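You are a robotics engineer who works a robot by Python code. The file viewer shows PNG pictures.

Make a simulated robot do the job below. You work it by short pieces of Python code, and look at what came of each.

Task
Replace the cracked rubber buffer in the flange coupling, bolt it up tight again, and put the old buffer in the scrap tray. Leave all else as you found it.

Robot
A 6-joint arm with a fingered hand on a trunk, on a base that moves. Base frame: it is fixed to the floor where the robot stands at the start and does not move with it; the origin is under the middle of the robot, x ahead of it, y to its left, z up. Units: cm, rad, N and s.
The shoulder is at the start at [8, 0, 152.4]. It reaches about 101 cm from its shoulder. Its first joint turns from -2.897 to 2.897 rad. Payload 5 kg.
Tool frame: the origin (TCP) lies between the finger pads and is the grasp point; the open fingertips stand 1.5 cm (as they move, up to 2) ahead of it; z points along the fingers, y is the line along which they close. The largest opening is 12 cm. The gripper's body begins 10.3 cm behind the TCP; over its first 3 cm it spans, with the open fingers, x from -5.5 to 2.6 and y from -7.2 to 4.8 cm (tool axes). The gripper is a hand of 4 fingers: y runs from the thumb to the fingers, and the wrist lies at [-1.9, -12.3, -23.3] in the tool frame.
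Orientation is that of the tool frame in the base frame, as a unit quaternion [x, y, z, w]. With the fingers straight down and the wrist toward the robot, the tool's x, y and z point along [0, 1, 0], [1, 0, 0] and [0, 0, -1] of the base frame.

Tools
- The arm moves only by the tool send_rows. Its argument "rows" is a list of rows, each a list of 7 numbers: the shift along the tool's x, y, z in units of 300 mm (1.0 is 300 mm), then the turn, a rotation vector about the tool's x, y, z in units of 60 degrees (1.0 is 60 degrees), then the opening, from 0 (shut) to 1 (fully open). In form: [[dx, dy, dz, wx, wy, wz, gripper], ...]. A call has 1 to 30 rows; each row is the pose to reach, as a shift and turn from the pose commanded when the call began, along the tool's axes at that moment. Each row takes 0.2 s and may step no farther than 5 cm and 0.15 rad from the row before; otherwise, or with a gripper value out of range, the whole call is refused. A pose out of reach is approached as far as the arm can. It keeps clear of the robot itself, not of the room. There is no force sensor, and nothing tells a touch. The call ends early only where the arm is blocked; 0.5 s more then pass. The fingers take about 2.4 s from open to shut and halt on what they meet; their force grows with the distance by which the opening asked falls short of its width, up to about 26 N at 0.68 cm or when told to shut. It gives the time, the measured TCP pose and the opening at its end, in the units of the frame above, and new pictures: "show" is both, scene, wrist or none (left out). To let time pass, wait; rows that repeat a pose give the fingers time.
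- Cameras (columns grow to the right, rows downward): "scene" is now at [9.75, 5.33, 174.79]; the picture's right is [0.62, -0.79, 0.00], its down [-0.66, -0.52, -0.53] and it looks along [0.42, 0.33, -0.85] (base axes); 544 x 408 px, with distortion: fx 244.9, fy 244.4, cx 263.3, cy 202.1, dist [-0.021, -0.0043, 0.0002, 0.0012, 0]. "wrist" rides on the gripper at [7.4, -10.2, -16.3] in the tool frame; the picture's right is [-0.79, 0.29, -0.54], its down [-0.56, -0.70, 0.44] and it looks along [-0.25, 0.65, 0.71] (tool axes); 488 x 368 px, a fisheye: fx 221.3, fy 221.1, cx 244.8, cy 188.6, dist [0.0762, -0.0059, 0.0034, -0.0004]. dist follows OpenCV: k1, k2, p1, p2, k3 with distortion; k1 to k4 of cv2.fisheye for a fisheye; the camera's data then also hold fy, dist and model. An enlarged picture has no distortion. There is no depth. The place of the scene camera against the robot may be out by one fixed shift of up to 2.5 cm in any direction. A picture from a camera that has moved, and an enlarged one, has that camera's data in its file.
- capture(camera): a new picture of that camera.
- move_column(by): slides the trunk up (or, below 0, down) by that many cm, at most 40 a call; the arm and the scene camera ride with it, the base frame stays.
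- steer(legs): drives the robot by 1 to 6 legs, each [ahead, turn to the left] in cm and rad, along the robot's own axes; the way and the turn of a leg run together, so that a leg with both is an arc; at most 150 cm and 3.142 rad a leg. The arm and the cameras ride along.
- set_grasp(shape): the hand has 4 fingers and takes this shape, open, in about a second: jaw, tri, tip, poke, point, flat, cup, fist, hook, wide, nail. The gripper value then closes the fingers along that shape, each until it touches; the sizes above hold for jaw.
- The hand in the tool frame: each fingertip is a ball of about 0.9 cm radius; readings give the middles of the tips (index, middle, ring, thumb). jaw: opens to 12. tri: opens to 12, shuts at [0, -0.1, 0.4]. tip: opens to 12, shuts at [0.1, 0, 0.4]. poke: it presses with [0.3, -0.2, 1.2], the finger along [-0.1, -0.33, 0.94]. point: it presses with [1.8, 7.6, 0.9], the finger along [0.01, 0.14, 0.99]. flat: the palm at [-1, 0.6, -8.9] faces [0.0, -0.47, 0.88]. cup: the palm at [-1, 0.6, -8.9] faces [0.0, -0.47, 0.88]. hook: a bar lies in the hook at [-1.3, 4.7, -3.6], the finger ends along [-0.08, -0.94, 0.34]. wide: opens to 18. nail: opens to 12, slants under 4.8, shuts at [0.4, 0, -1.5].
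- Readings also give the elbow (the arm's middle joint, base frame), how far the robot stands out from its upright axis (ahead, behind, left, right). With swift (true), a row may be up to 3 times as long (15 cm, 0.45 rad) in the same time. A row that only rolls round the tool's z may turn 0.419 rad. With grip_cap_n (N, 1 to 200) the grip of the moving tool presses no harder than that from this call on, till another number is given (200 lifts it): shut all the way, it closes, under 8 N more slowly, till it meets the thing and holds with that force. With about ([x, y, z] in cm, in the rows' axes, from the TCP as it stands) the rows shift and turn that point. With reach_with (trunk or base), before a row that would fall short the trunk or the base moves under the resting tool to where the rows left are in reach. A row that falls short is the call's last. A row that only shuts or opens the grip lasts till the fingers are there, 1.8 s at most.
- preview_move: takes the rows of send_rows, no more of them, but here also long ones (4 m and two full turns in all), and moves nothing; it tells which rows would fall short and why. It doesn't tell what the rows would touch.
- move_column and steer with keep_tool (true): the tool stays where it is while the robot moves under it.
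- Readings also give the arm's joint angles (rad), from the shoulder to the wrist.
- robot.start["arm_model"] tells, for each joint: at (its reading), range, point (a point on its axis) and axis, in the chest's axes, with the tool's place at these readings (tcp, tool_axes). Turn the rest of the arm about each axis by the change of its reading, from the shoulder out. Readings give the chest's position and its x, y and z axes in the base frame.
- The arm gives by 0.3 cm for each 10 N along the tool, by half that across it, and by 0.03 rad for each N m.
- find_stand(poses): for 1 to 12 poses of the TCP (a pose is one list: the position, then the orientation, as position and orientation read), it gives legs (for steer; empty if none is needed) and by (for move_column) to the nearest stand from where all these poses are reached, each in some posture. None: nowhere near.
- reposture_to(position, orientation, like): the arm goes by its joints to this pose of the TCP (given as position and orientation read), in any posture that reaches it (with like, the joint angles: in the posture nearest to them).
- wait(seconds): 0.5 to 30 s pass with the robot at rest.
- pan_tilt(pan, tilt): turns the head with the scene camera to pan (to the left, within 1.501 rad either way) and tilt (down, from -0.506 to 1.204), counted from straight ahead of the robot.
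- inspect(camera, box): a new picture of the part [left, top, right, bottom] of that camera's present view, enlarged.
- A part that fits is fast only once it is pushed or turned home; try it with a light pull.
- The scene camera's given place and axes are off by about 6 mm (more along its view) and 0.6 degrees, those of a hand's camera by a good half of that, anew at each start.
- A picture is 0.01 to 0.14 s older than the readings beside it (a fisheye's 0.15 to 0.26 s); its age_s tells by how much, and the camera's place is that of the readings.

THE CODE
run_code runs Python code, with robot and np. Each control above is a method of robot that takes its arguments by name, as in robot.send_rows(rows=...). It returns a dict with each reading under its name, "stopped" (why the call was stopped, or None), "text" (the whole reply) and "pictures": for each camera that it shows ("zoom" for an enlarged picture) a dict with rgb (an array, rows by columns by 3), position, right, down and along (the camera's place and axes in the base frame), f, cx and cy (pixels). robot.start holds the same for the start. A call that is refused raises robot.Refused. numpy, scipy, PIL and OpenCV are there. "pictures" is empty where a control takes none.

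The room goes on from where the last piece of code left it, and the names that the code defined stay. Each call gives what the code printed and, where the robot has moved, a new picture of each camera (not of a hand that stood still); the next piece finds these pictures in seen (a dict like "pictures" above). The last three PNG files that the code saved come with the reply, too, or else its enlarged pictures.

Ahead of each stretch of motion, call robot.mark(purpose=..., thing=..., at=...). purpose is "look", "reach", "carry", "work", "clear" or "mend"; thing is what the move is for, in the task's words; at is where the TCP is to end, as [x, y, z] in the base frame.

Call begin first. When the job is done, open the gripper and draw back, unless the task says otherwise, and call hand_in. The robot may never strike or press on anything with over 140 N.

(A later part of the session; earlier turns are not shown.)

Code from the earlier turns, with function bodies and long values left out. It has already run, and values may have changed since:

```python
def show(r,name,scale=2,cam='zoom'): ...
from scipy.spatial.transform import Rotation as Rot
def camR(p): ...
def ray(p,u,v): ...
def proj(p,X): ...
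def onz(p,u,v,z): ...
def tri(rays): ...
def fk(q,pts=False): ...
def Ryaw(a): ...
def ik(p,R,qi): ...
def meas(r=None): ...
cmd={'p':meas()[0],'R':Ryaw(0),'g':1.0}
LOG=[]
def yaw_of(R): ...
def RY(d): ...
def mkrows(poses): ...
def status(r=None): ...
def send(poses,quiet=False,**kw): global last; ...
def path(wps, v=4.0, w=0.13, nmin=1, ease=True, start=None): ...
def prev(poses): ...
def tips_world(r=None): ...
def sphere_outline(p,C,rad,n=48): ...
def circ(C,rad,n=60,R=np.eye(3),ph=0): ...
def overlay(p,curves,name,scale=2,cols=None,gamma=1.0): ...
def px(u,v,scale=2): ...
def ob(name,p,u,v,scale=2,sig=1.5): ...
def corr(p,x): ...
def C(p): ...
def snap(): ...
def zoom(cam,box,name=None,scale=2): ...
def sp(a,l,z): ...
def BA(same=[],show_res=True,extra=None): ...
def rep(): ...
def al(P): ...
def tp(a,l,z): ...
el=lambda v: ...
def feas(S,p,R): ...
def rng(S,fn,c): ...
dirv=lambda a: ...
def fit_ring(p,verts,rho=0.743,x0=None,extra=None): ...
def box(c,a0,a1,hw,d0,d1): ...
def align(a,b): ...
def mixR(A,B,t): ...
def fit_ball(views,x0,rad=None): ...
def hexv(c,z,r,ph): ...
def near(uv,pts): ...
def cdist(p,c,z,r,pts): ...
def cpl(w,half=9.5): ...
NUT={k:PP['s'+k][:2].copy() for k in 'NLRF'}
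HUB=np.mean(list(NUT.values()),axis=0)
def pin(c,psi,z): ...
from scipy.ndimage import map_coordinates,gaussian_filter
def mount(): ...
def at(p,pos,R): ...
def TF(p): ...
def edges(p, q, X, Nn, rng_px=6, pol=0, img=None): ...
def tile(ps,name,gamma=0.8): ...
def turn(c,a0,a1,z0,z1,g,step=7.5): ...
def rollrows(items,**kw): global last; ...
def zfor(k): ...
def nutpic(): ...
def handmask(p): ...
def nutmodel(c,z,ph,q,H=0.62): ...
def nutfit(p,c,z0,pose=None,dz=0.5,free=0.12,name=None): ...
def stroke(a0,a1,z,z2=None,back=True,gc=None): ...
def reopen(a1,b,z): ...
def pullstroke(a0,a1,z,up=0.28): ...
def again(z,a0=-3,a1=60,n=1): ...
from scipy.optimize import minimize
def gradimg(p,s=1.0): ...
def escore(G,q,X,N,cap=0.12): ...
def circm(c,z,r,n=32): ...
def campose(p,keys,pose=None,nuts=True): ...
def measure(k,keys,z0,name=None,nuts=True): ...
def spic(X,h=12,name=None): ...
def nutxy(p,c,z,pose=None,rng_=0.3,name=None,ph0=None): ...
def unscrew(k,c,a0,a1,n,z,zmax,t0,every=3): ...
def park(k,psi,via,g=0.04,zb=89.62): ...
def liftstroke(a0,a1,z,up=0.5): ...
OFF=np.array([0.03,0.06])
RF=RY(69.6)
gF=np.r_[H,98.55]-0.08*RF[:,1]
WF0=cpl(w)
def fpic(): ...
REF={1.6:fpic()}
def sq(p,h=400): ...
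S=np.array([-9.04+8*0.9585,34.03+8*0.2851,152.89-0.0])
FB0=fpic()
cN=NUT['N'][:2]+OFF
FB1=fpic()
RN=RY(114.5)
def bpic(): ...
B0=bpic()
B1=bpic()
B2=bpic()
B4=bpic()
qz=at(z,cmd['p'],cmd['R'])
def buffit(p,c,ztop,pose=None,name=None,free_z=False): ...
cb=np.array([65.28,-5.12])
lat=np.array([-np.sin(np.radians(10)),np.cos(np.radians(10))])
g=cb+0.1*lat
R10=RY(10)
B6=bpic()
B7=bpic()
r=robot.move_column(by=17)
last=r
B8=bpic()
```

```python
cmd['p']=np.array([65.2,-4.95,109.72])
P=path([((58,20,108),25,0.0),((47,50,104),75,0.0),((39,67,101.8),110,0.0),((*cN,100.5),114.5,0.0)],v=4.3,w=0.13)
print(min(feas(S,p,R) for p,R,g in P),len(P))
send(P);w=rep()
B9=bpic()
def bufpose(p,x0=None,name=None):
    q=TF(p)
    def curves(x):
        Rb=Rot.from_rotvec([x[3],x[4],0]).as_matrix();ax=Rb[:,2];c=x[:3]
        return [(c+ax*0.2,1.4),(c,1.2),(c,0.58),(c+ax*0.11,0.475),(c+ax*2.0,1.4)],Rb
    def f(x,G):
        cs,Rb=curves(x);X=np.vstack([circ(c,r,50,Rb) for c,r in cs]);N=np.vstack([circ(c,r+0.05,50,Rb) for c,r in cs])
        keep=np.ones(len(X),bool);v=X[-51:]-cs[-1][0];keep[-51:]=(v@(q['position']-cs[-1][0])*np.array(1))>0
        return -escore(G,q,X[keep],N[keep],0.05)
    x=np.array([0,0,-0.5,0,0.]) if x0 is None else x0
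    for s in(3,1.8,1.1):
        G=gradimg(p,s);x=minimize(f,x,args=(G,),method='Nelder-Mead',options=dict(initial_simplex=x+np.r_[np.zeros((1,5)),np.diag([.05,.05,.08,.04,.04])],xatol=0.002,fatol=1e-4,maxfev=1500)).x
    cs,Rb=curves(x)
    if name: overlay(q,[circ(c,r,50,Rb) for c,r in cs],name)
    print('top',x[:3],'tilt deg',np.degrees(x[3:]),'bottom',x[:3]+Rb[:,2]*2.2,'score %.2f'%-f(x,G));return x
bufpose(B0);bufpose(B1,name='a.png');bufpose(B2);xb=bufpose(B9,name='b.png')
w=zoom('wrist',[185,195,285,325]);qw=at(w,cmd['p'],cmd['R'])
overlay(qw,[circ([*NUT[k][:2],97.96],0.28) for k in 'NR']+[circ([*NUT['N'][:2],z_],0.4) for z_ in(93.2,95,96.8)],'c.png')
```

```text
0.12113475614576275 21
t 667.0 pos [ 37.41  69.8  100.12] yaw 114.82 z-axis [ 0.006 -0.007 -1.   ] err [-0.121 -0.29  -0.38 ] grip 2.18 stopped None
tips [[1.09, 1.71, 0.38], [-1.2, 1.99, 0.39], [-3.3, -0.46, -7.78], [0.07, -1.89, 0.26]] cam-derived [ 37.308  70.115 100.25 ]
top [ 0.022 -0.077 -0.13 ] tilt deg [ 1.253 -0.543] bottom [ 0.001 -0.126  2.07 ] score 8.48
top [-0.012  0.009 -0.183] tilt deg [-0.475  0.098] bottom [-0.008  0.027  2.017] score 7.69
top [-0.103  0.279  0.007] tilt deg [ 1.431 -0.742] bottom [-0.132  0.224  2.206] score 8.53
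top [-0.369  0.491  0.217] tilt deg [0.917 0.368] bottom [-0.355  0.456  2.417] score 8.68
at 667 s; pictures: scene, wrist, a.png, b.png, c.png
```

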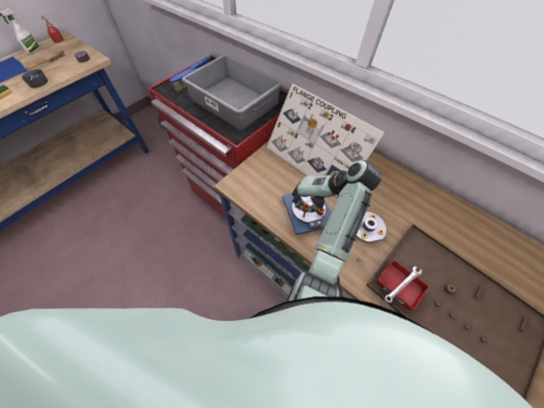

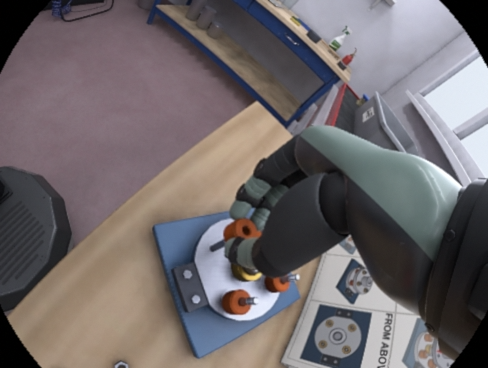

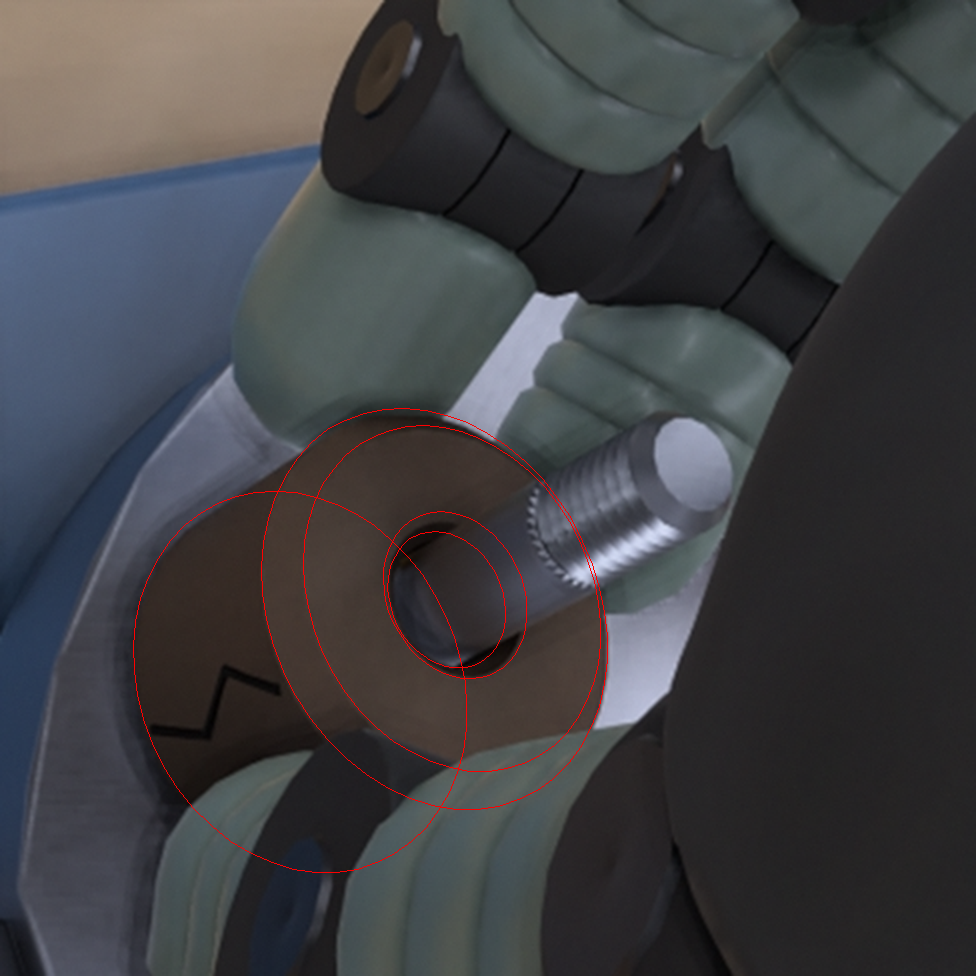

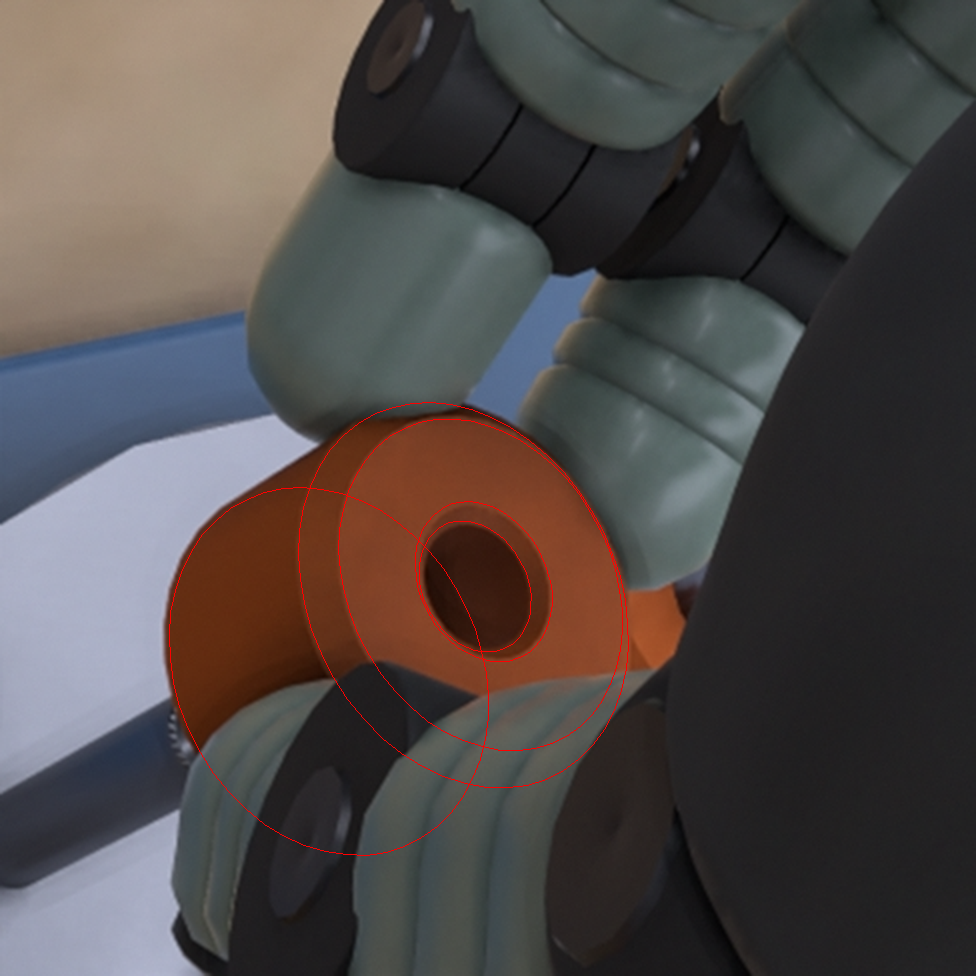

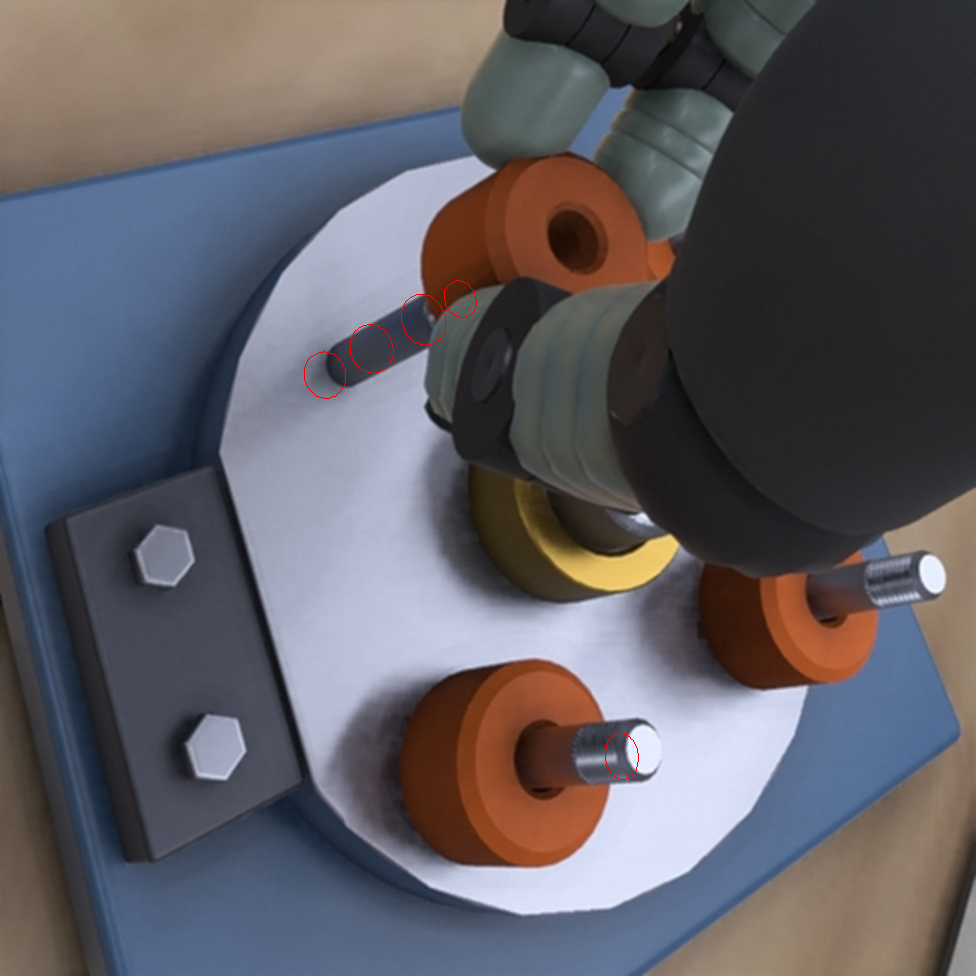

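```python
def studfit(p,keys,pose=None,shaft=(),x0=None,name=None,zlo=95.6):
    pos,R=pose or (cmd['p'],cmd['R']);q0=at(p,pos,R);X=[];N=[];cur=[]
    for k in keys:
        a,b=circm(NUT[k][:2],97.96,0.275,24);X.append(a);N.append(b);cur.append(circ([*NUT[k][:2],97.96],0.275))
    for k,z0,z1 in shaft:
        c=NUT[k][:2];v=q0['position'][:2]-c;v/=np.linalg.norm(v);s=np.array([-v[1],v[0]])
        for sg in(-1,1):
            zz=np.linspace(z0,z1,14);X.append(np.c_[np.tile(c+sg*0.395*s,(14,1)),zz]);N.append(np.c_[np.tile(c+sg*0.45*s,(14,1)),zz]);cur.append(X[-1])
    X=np.vstack(X);N=np.vstack(N);d=np.zeros(3) if x0 is None else np.array(x0,float);d0=d.copy()
    for s in(2.5,1.0):
        G=gradimg(p,s);f=lambda x:-escore(G,at(p,pos+x,R),X,N)+0.01*np.sum(((x-d0)/0.15)**2)
        if s>2: d=min((d0+[a,b,0] for a in np.arange(-0.24,0.25,0.04) for b in np.arange(-0.24,0.25,0.04)),key=f)
        d=minimize(f,d,method='Nelder-Mead',options=dict(initial_simplex=d+np.r_[np.zeros((1,3)),0.04*np.eye(3)],xatol=0.003,fatol=1e-3)).x
    if name: overlay(at(p,pos+d,R),cur,name)
    return d
d=studfit(w,'RF',shaft=[('N',93.6,96.4),('R',95.6,96.8),('F',95.6,96.8)],x0=[-0.1,-0.1,-0.33],name='c.png');print(d)
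r=robot.preview_move(rows=[[0,0,0,0,0,0,0]]);print(r['text']);print(tips_world())
```

```text
[-0.037 -0.156 -0.354]
every row is in reach
fingertips at the last pose, as now bent (base frame): [[35.8, 71.1, 99.8], [37.8, 72.3, 99.8], [40.7, 71.0, 107.9], [38.2, 68.2, 99.9]]
[[ 35.705  70.892  99.723]
 [ 37.666  72.107  99.715]
 [ 40.554  70.822 107.911]
 [ 38.141  68.053  99.876]]
at 667 s; pictures: scene, wrist, c.png
```

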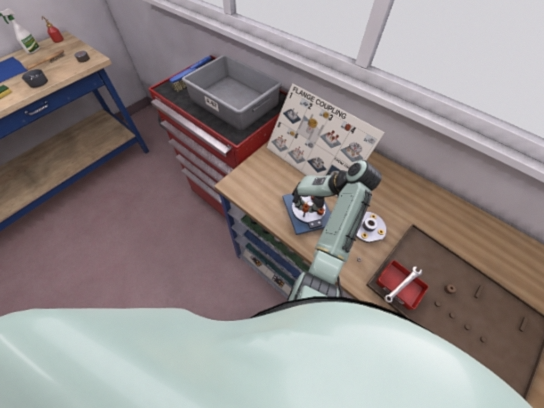

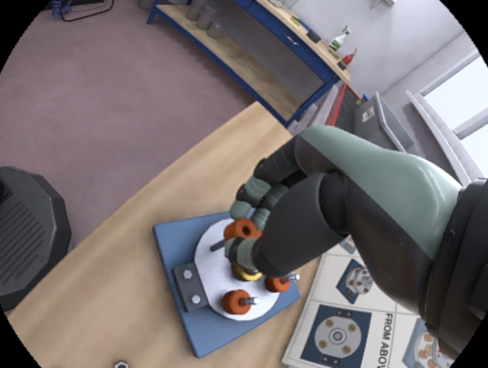

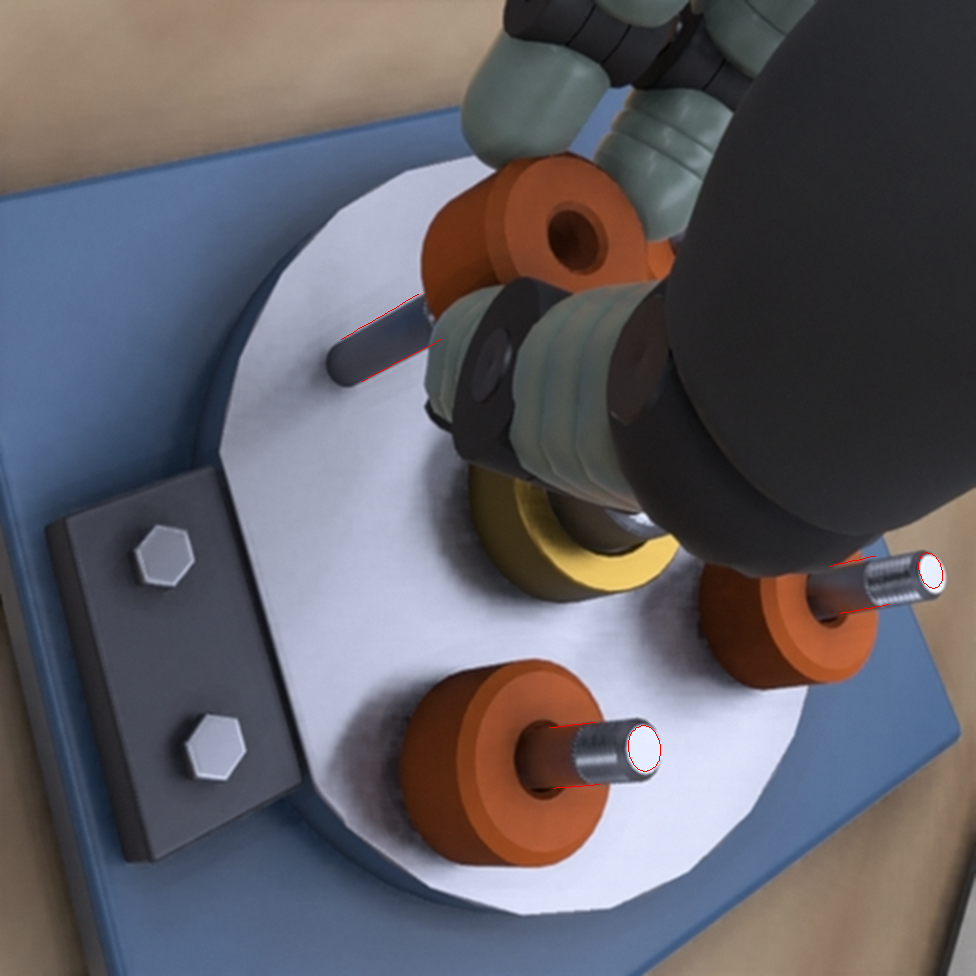

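```python
old=[L for L in LOG if 640<L['time_s']<645.5]
Rb=Rot.from_quat([L['orientation'] for L in old]).mean().as_matrix()
Rn=meas()[1];Rd=Rn@Rb.T;print(np.degrees(Rot.from_matrix(Rd).as_rotvec()),len(old))
print([ (L['time_s'],L['position'],L['joint angles']) for L in old],last['joint angles'])
Rc=Rd@cmd['R']
d2=studfit(w,'RF',pose=(cmd['p'],Rc),shaft=[('N',93.6,96.4),('R',95.6,96.8),('F',95.6,96.8)],x0=[-0.1,-0.1,-0.33]);print(d2)
d0=studfit(B1,'N',pose=(np.r_[cN,95.0],RN),shaft=[('N',95.6,97.6)]);print('B1',d0)
d0=studfit(B0,'N',pose=(np.r_[cN,95.0],RN),shaft=[('N',95.6,97.6)]);print('B0',d0)
```

```text
[-0.151 -0.384  0.337] 4
[(640.3, [37.53, 70.11, 100.29], [-0.187, 0.36, 0.0, 1.548, 0.667, -1.81, -1.326]), (641.4, [37.42, 70.1, 94.95], [-0.185, 0.34, 0.0, 1.417, 0.649, -1.693, -1.419]), (642.9, [37.42, 70.04, 95.07], [-0.185, 0.339, 0.0, 1.421, 0.649, -1.693, -1.417]), (644.9, [37.53, 70.19, 100.62], [-0.187, 0.361, 0.0, 1.55, 0.667, -1.813, -1.323])] [-0.185, 0.354, 0.0, 1.55, 0.66, -1.81, -1.337]
[-0.059 -0.186 -0.393]
B1 [-0.004  0.191 -0.147]
B0 [-0.019  0.119  0.111]
at 667 s; pictures: none, as the robot has not moved
```

```python
ptrue=cmd['p']+d2
bw=ptrue+Rc@np.array([-0.17,0.2,2.0]);print('buffer foot',bw,'stud',NUT['N'],'shift',NUT['N'][:2]-bw[:2])
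cmd['R']=Rc;cmd['p']=ptrue+np.r_[OFF,0]
tN=NUT['N'][:2]+OFF-(RN@np.array([-0.17,0.2,0]))[:2];print(cmd['p'],tN)
send([(np.r_[tN,100.2],RN,0.0)]+[(np.r_[tN,z],RN,0.0) for z in(99.9,99.5,99.0,98.4,97.6)])
B10=bpic();tile([B9,B10],'f.png');print(last['fingertips'])
```

```text
buffer foot [37.556 70.152 98.107] stud [37.501 70.03 ] shift [-0.055 -0.121]
[ 37.503  69.964 100.107] [37.46  69.838]
t 668.6 pos [37.4  69.88 97.75] yaw 114.24 z-axis [-0.002  0.002 -1.   ] err [-0.06   0.042  0.15 ] grip 2.21 stopped None
[[1.09, 1.71, 0.38], [-1.2, 1.99, 0.39], [-3.3, -0.46, -7.78], [-0.04, -1.86, 0.28]]
at 669 s; pictures: scene, wrist, f.png
```

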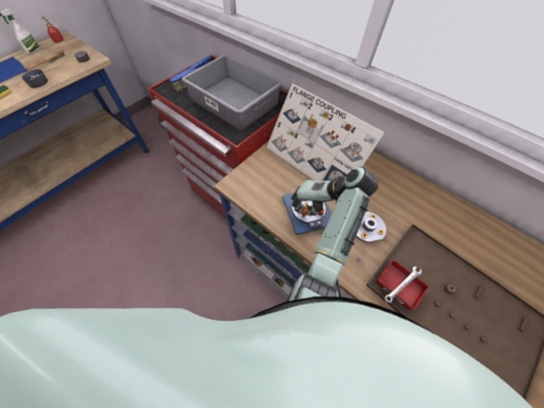

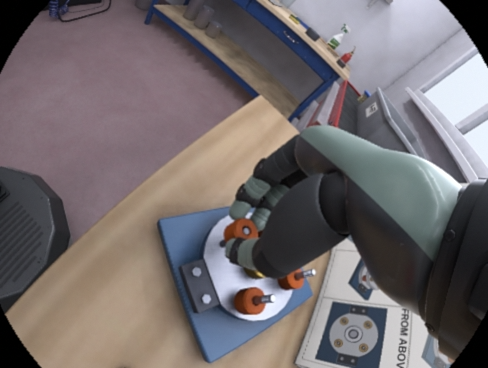

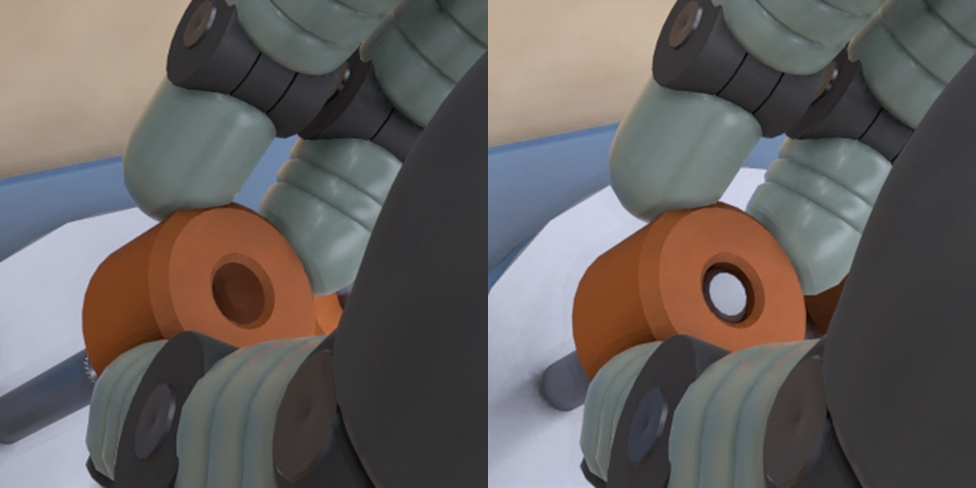

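```python
robot.mark(purpose='work',thing='new rubber buffer',at=[float(tN[0]),float(tN[1]),95.0])
send([(np.r_[tN,z],RN,0.0) for z in(96.8,95.9,95.3,95.0,94.8)])
B11=bpic();print(last['fingertips'])
tile([B1,B11],'f.png')
```

```text
t 669.8 pos [37.44 69.83 95.15] yaw 114.37 z-axis [-0.002 -0.002 -1.   ] err [-0.02  -0.008  0.35 ] grip 2.25 stopped None
[[1.09, 1.71, 0.38], [-1.2, 1.9, 0.27], [-3.3, -0.46, -7.78], [-0.04, -1.86, 0.28]]
at 670 s; pictures: scene, wrist, f.png
```

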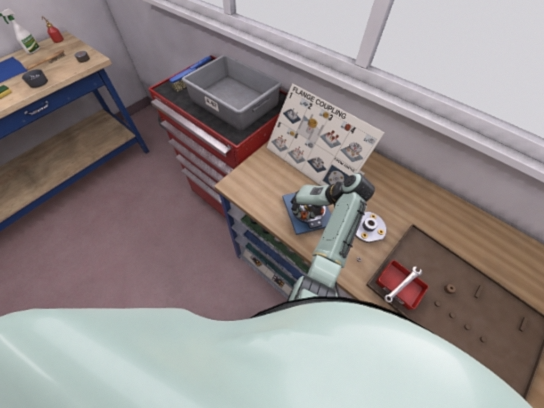

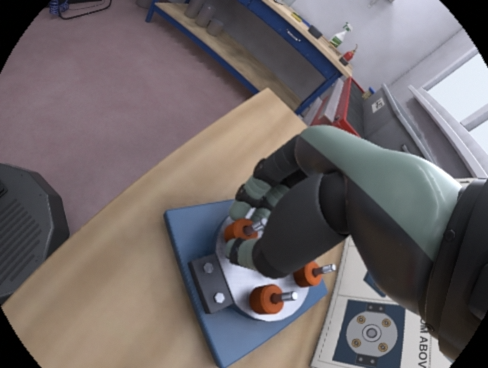

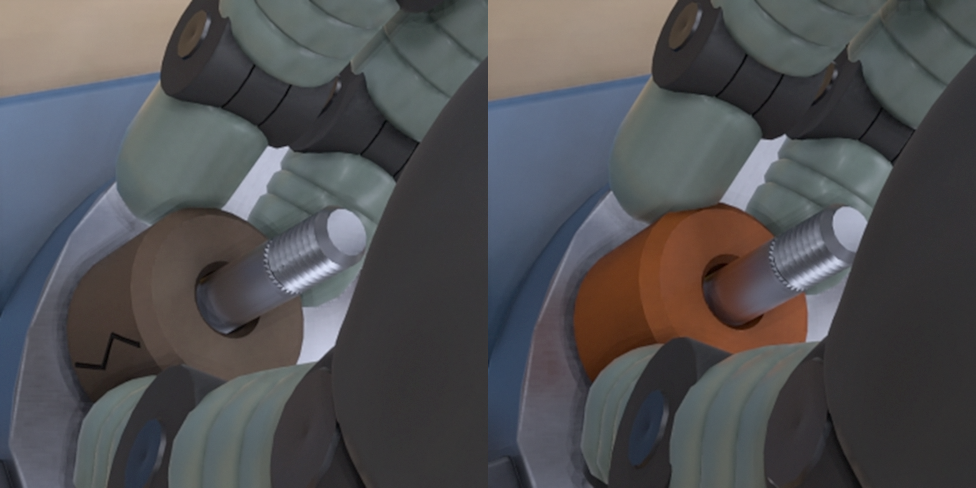

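```python
print(REF.keys(),gF,WF0['rgb'].shape,HUB,{k:NUT[k] for k in NUT})
p=REF[1.6];qq=at(p,gF+[0,0,1.6],RF)
zt=96.82+1.6
for n,(u,v) in dict().items(): pass
cur=[circ([*HUB[:2],zt],6.5),circ([*HUB[:2],zt+2.55],2.1),circ([*HUB[:2],zt+2.55],1.3),circ([*HUB[:2],zt],2.3)]+[circ([*NUT[k][:2],zt+0.39],r) for k in 'NLRF' for r in(0.5,1.1)]
overlay(qq,cur,'a.png')
qq=at(FB1,np.array([56,53,93.5]),RF);sh=np.array([56,53,90.45+1.32])-np.array([gF[0],gF[1],zt])
overlay(qq,[c+sh for c in cur],'b.png')
```

```text
dict_keys([1.6, 3.2]) [41.775 71.969 98.55 ] (488, 488, 3) [41.773 71.984] {'N': array([37.501, 70.03 ]), 'L': array([39.812, 76.258]), 'R': array([43.727, 67.715]), 'F': array([46.052, 73.934])}
at 670 s; pictures: a.png, b.png
```

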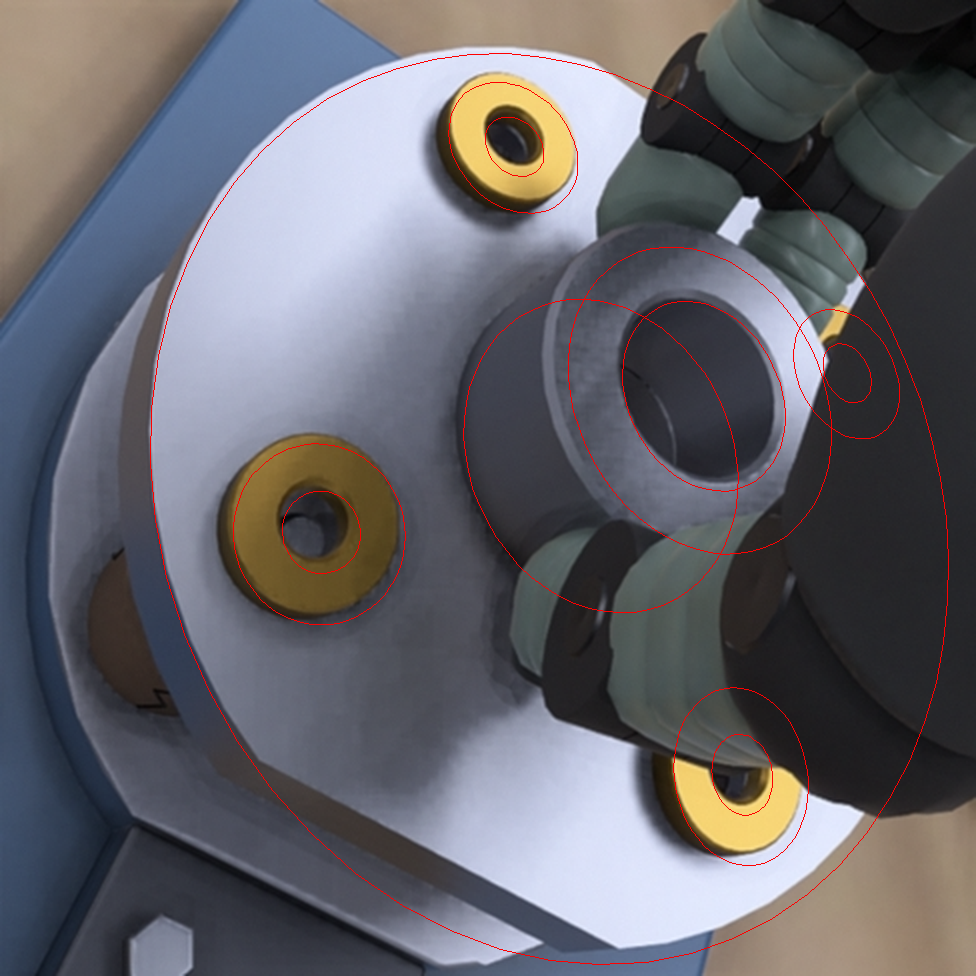

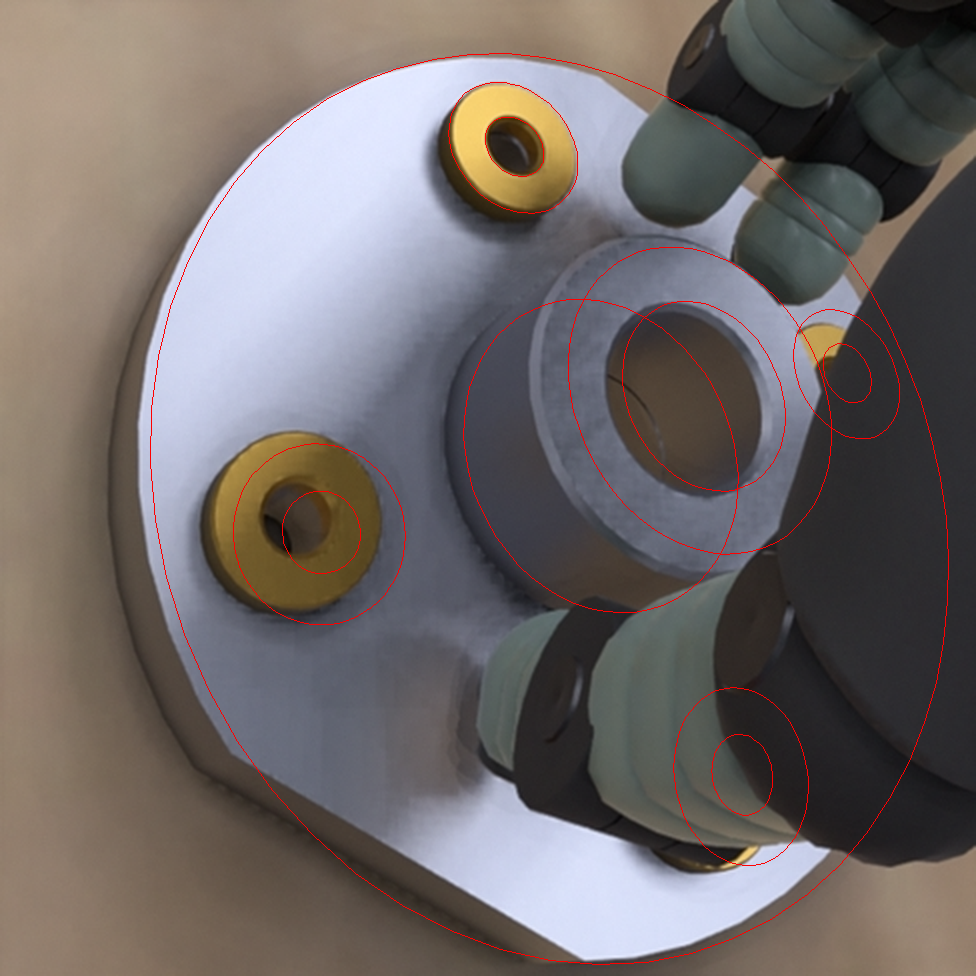

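```python
def handmask2(p):
    a=gaussian_filter(p['rgb'].astype(float),(1,1,0));m=handmask(p)|((a.max(2)<62)&(np.ptp(a,axis=2)<12)&False);return m
def washfit(q,c,z,G=None,name=None):
    def f(x,G):
        X=[];N=[]
        for r_,z_ in((1.08,z),(0.5,z)):
            a,b=circm(x,z_,r_,40);X.append(a);N.append(b)
        return -escore(G,q,np.vstack(X),np.vstack(N),0.08)
    G=gradimg(q,2.0);x=min((np.array(c)+[a,b] for a in np.arange(-0.4,0.41,0.06) for b in np.arange(-0.4,0.41,0.06)),key=lambda x:f(x,G))
    G=gradimg(q,1.0);s=minimize(f,x,args=(G,),method='Nelder-Mead',options=dict(initial_simplex=x+np.r_[np.zeros((1,2)),0.03*np.eye(2)],xatol=0.002,fatol=1e-3))
    return s.x
def flmodel(x,par):
    # x: cx,cy,ztop,yaw(deg from original),tx,ty
    Rr,dfl,az,hh,rb=par;Rm=Rot.from_rotvec([x[4],x[5],0]).as_matrix()@Rot.from_euler('z',x[3]+az,degrees=True).as_matrix()
    a0=np.arccos(dfl/Rr);h=np.sqrt(Rr**2-dfl**2);S_=[]
    for sg in(0,np.pi):
        t=sg+np.linspace(a0+0.03,np.pi-a0-0.03,60);u=np.c_[np.cos(t),np.sin(t),0*t];S_.append((Rr*u,(Rr+.05)*u))
    for sg in(1,-1):
        l=np.linspace(-h*0.95,h*0.95,50);S_.append((np.c_[sg*dfl+0*l,l,0*l],np.c_[sg*(dfl+.05)+0*l,l,0*l]))
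    t=np.linspace(0,2*np.pi,50);u=np.c_[np.cos(t),np.sin(t),0*t]
    S_.append((rb*u+[0,0,hh-0.1],(rb+.05)*u+[0,0,hh-0.1]));S_.append((2.3*u+[0,0,hh-0.12],2.35*u+[0,0,hh-0.12]))
    return [(a@Rm.T+x[:3],b@Rm.T+x[:3]) for a,b in S_]
def flfit(q,x0,par,free=(0,1,3),freepar=(),name=None,sig=(3,1.8,1.0)):
    x0=np.array(x0,float);par=np.array(par,float);st=np.r_[np.array([.08,.08,.08,1,.01,.01])[list(free)],np.array([.05,.05,1,.05,.03])[list(freepar)]]
    def un(y):
        x=x0.copy();p_=par.copy();x[list(free)]=y[:len(free)];p_[list(freepar)]=y[len(free):];return x,p_
    def f(y,G):
        M=flmodel(*un(y));return -escore(G,q,np.vstack([a for a,b in M]),np.vstack([b for a,b in M]),0.06)
    y=np.r_[x0[list(free)],par[list(freepar)]]
    for s in sig:
        G=gradimg(q,s);y=minimize(f,y,args=(G,),method='Nelder-Mead',options=dict(initial_simplex=y+np.r_[np.zeros((1,len(y))),np.diag(st)],xatol=0.002,fatol=1e-4,maxfev=2500)).x
    x,p_=un(y)
    if name: overlay(q,[a for a,b in flmodel(x,p_)],name)
    return x,p_,round(-f(y,G),2)
q0=at(WF0,gF,RF)
A=onz(q0,*px(258,760),96.82);B=onz(q0,*px(620,946),96.82);print(A,B,np.degrees(np.arctan2(*(B-A)[1::-1])))
x,FP,sc=flfit(q0,[*HUB,96.82,0,0,0],[6.5,5.8,-65.5-0,2.55,1.28],free=(0,1),freepar=(0,1,2,3,4),name='a.png') if False else (None,None,None)
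n=np.array([(B-A)[1],-(B-A)[0]]);n/=np.linalg.norm(n);print(n,np.degrees(np.arctan2(n[1],n[0])),(A[:2]-HUB)@n)
x,FP,sc=flfit(q0,[*HUB,96.82,0,0,0],[6.5,abs((A[:2]-HUB)@n),np.degrees(np.arctan2(n[1],n[0])),2.55,1.28],free=(0,1),freepar=(0,1,2,3,4),name='a.png');print(x,FP,sc)
```

```text
[38.591 67.56  96.82 ] [43.42  65.846 96.82 ] -19.544151410955383
[-0.335 -0.942] -109.54415141095538 5.233897068292339
[41.685 72.128 96.82   0.     0.     0.   ] [   6.438    5.164 -104.395    2.68     1.247] 9.58
at 670 s; pictures: a.png
```

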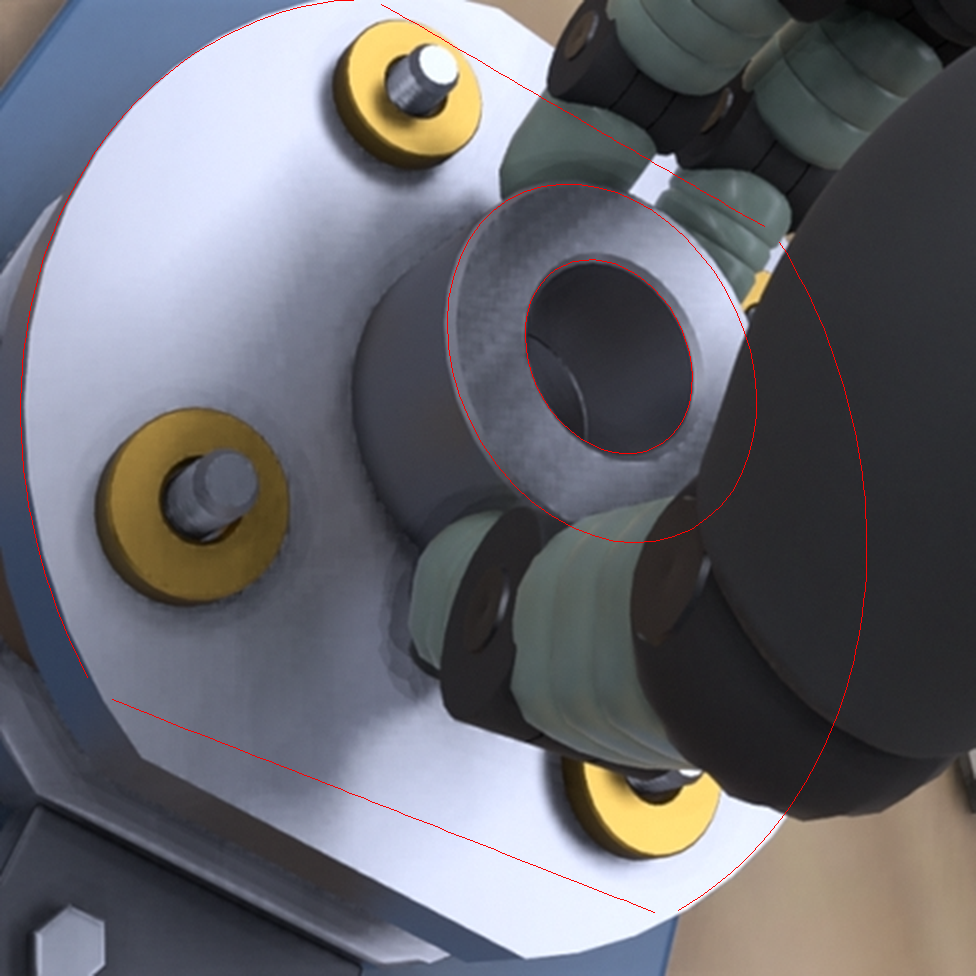

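```python
A=onz(q0,*px(142,758),96.82);B=onz(q0,*px(528,958),96.82)
n=np.array([(B-A)[1],-(B-A)[0]]);n/=np.linalg.norm(n);print(n,np.degrees(np.arctan2(n[1],n[0])),(A[:2]-HUB)@n)
x,FP,sc=flfit(q0,[*HUB,96.82,0,0,0],[6.46,abs((A[:2]-HUB)@n),np.degrees(np.arctan2(n[1],n[0])),2.65,1.25],free=(0,1),freepar=(0,1,2,3,4),name='a.png');print(x,FP,sc)
def washers(q,x):
    out={}
    for k in 'NLR':
        c=x[:2]+(Rot.from_euler('z',x[3],degrees=True).apply(np.r_[NUT[k]-HUB,0]))[:2]
        out[k]=np.round(washfit(q,c,x[2]+0.39)-c,2)
    return out
print('WF0',washers(q0,x))
for dz in(1.6,3.2):
    q=at(REF[dz],gF+[0,0,dz],RF);x,_,sc=flfit(q,[*HUB,96.82+dz,0,0,0],FP,free=(0,1,2,3,4,5));print(dz,x,sc,washers(q,x))
for nm,p,zz in(('FB0',FB0,93.53),('FB1',FB1,93.5)):
    q=at(p,np.array([56,53,zz]),RF);x,_,sc=flfit(q,[56,53,91.77,-2,0,0],FP,free=(0,1,2,3),name='b.png');print(nm,x,sc,washers(q,x))
```

```text
[-0.345 -0.939] -110.16946124166651 5.778524405668952
[41.702 72.164 96.82   0.     0.     0.   ] [   6.46     5.951 -110.859    2.661    1.253] 13.22
WF0 {'N': array([ 0.01, -0.02]), 'L': array([0.08, 0.09]), 'R': array([ 0.03, -0.07])}
1.6 [41.721 72.154 98.362  0.213  0.005 -0.027] 14.37 {'N': array([-0.07, -0.  ]), 'L': array([0.06, 0.07]), 'R': array([ 0.02, -0.06])}
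3.2 [41.698 72.156 99.96   0.842  0.001 -0.011] 14.19 {'N': array([-0.08,  0.06]), 'L': array([0.13, 0.09]), 'R': array([-0.02, -0.1 ])}
FB0 [55.823 53.156 91.74  -2.081  0.     0.   ] 13.94 {'N': array([-0.05,  0.03]), 'L': array([0.17, 0.09]), 'R': array([-0.03, -0.1 ])}
FB1 [55.822 53.057 91.514 -2.069  0.     0.   ] 13.84 {'N': array([-0.03,  0.01]), 'L': array([0.12, 0.08]), 'R': array([-0.4 , -0.34])}
at 670 s; pictures: a.png, b.png
```

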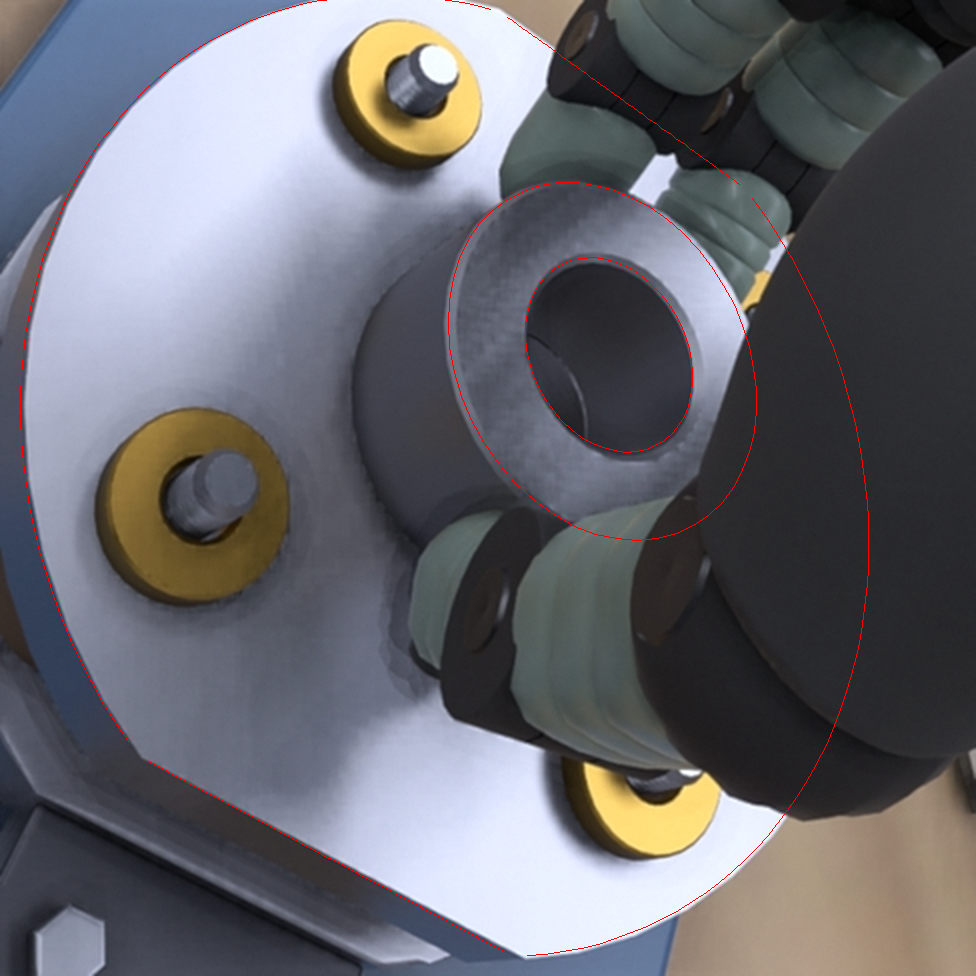

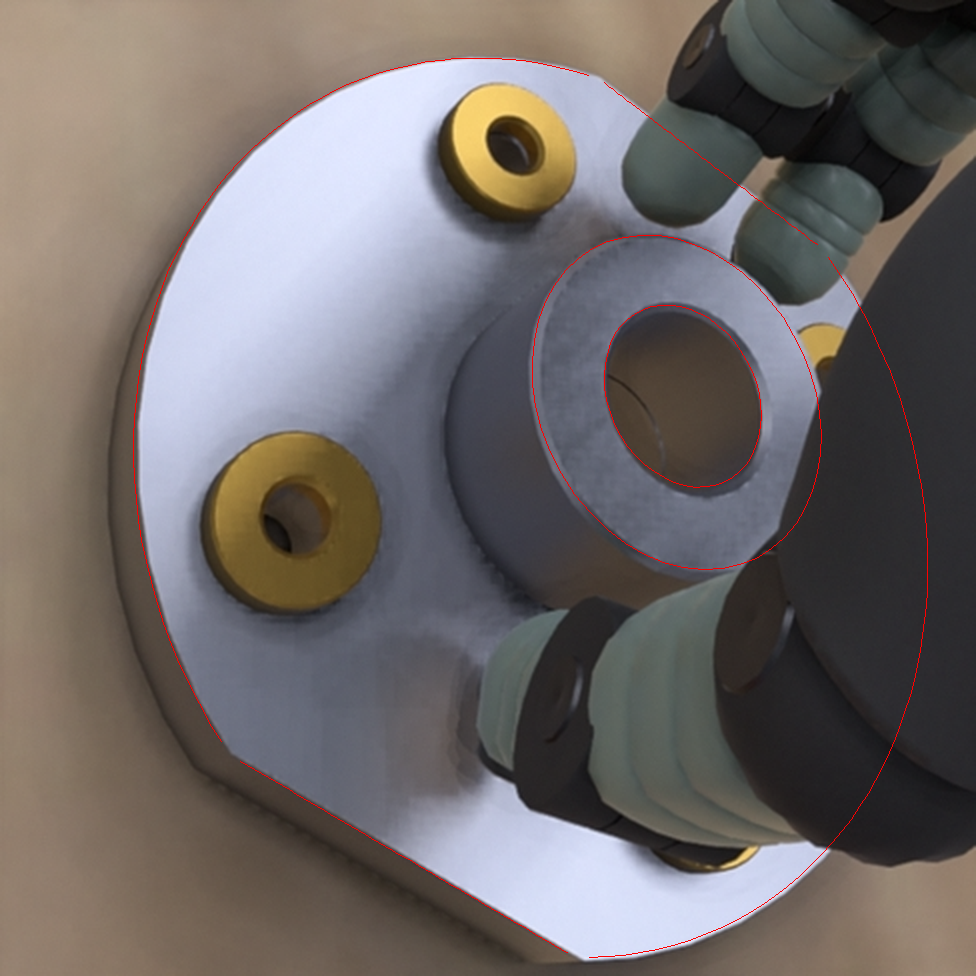

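```python
robot.mark(purpose='clear',thing='new rubber buffer',at=[float(tN[0]),float(tN[1]),100.3])
send([(np.r_[tN,95.0],RN,0.35)],quiet=True);B12=bpic()
gB=np.array([55.92,52.95]);RB=RY(67.5)
P=path([((*tN,99.3),114.5,0.35),((40,67,101.3),108,0.38),((53,56,100),73,0.5),((*gB,96.5),67.5,0.52),((*gB,93.5),67.5,0.52)],v=3.2)
robot.mark(purpose='reach',thing='top flange',at=[55.9,52.95,93.5])
send(P);FB2=fpic()
q=at(FB2,cmd['p'],cmd['R']);x,_,sc=flfit(q,[55.85,53.05,91.7,-2,0,0],FP,free=(0,1,2,3),name='b.png');print(x,sc,washers(q,x))
a=spic([41.8,72,95],14,'a.png')
```

```text
t 673.7 pos [55.8  52.85 93.54] yaw 67.40 z-axis [-0.005 -0.003 -1.   ] err [-0.12 -0.1   0.04] grip 6.2 stopped None
[56.032 53.123 91.351 -2.53   0.     0.   ] 13.5 {'N': array([-0.09, -0.02]), 'L': array([0.02, 0.07]), 'R': array([-0.14, -0.14])}
at 674 s; pictures: scene, wrist, b.png, a.png
```

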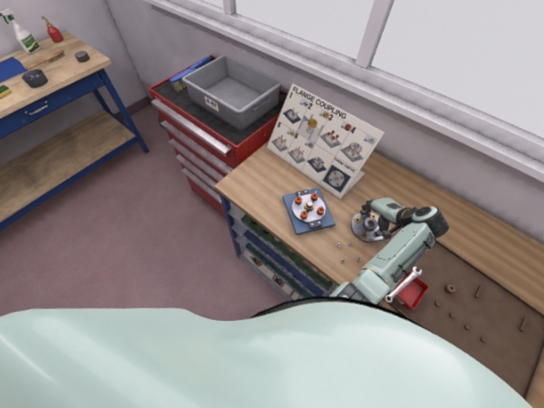

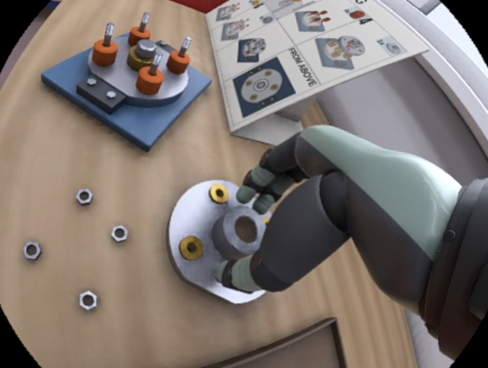

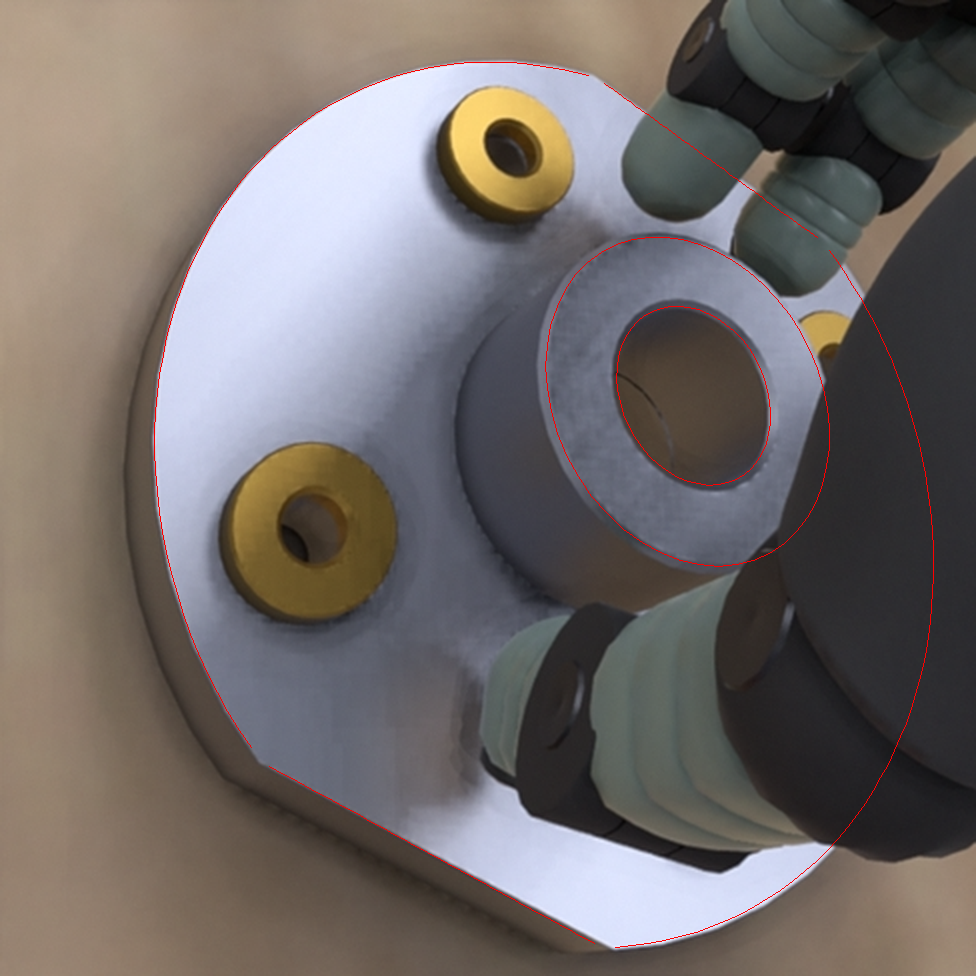

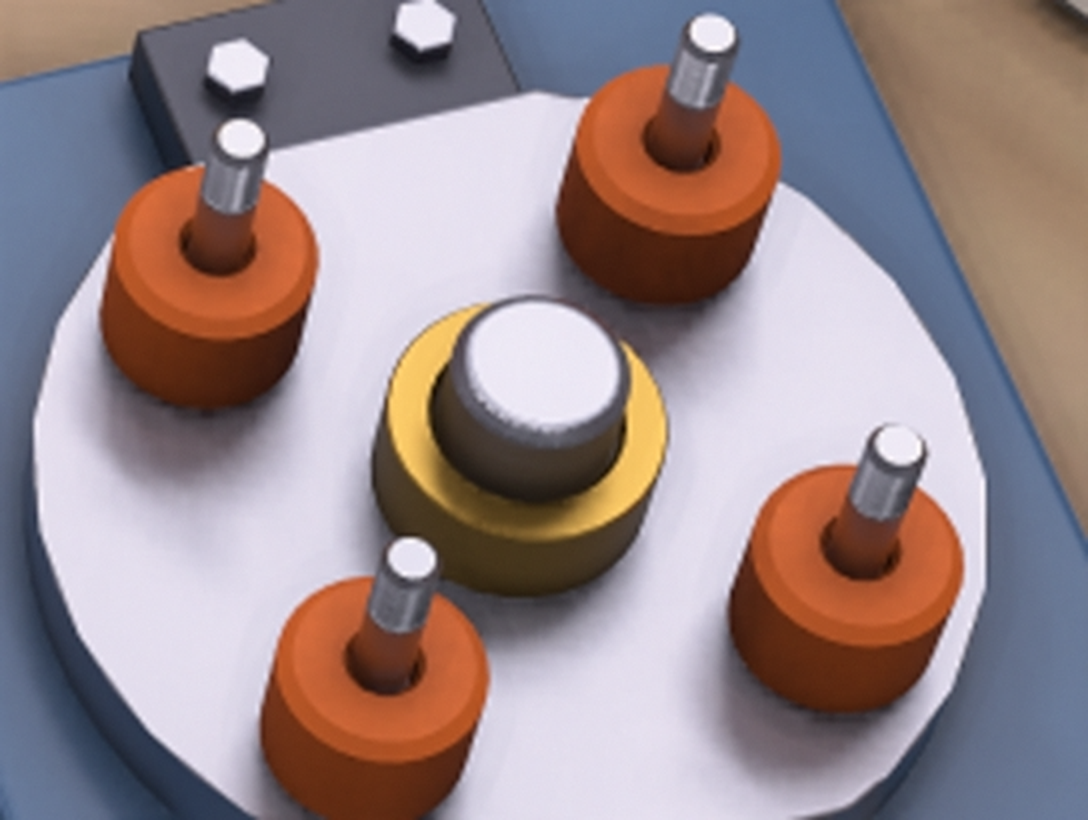

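```python
send([(np.r_[gB,93.5],RB,0.0)],grip_cap_n=24);FB3=fpic();print(last['fingertips'])
q=at(FB3,cmd['p'],cmd['R']);x,_,sc=flfit(q,[55.9,53.05,91.7,-2,0,0],FP,free=(0,1,2,3));print(x,sc,washers(q,x))
robot.mark(purpose='carry',thing='top flange',at=[41.8,72.0,98.55])
P=path([((*gB,95.5),67.5,0),((54,55.5,100.5),68,0),((49.5,61.7,102.3),68.7,0),((gF[0],gF[1],101.75),69.6,0)],v=2.2)
send(P);FB4=fpic();print(last['fingertips'])
q=at(FB4,cmd['p'],cmd['R']);x,_,sc=flfit(q,[*HUB,96.82+3.2,0,0,0],FP,free=(0,1,2,3,4,5),name='b.png');print(x,sc,washers(q,x))
tile([REF[3.2],FB4],'f.png')
```

```text
t 675.5 pos [55.82 52.9  93.49] yaw 67.40 z-axis [-0.005 -0.003 -1.   ] err [-0.1  -0.05 -0.01] grip 3.88 stopped None
[[1.03, 2.88, 0.53], [-1.07, 2.96, 0.41], [-3.29, -0.77, -7.33], [-0.05, -2.94, 0.34]]
[56.04  53.095 91.514 -1.269  0.     0.   ] 13.7 {'N': array([-0.13,  0.08]), 'L': array([0.12, 0.12]), 'R': array([-0.03, -0.09])}
t 679.2 pos [ 41.76  72.01 101.81] yaw 69.13 z-axis [ 0.  0. -1.] err [-0.015  0.041  0.06 ] grip 3.8 stopped None
[[1.07, 2.85, 0.5], [-1.15, 2.93, 0.46], [-3.29, -0.59, -7.82], [0.06, -2.97, 0.15]]
[41.907 72.099 99.716  1.555  0.013 -0.023] 14.28 {'N': array([-0.12,  0.03]), 'L': array([0.09, 0.1 ]), 'R': array([-0.06, -0.1 ])}
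at 679 s; pictures: scene, wrist, b.png, f.png
```

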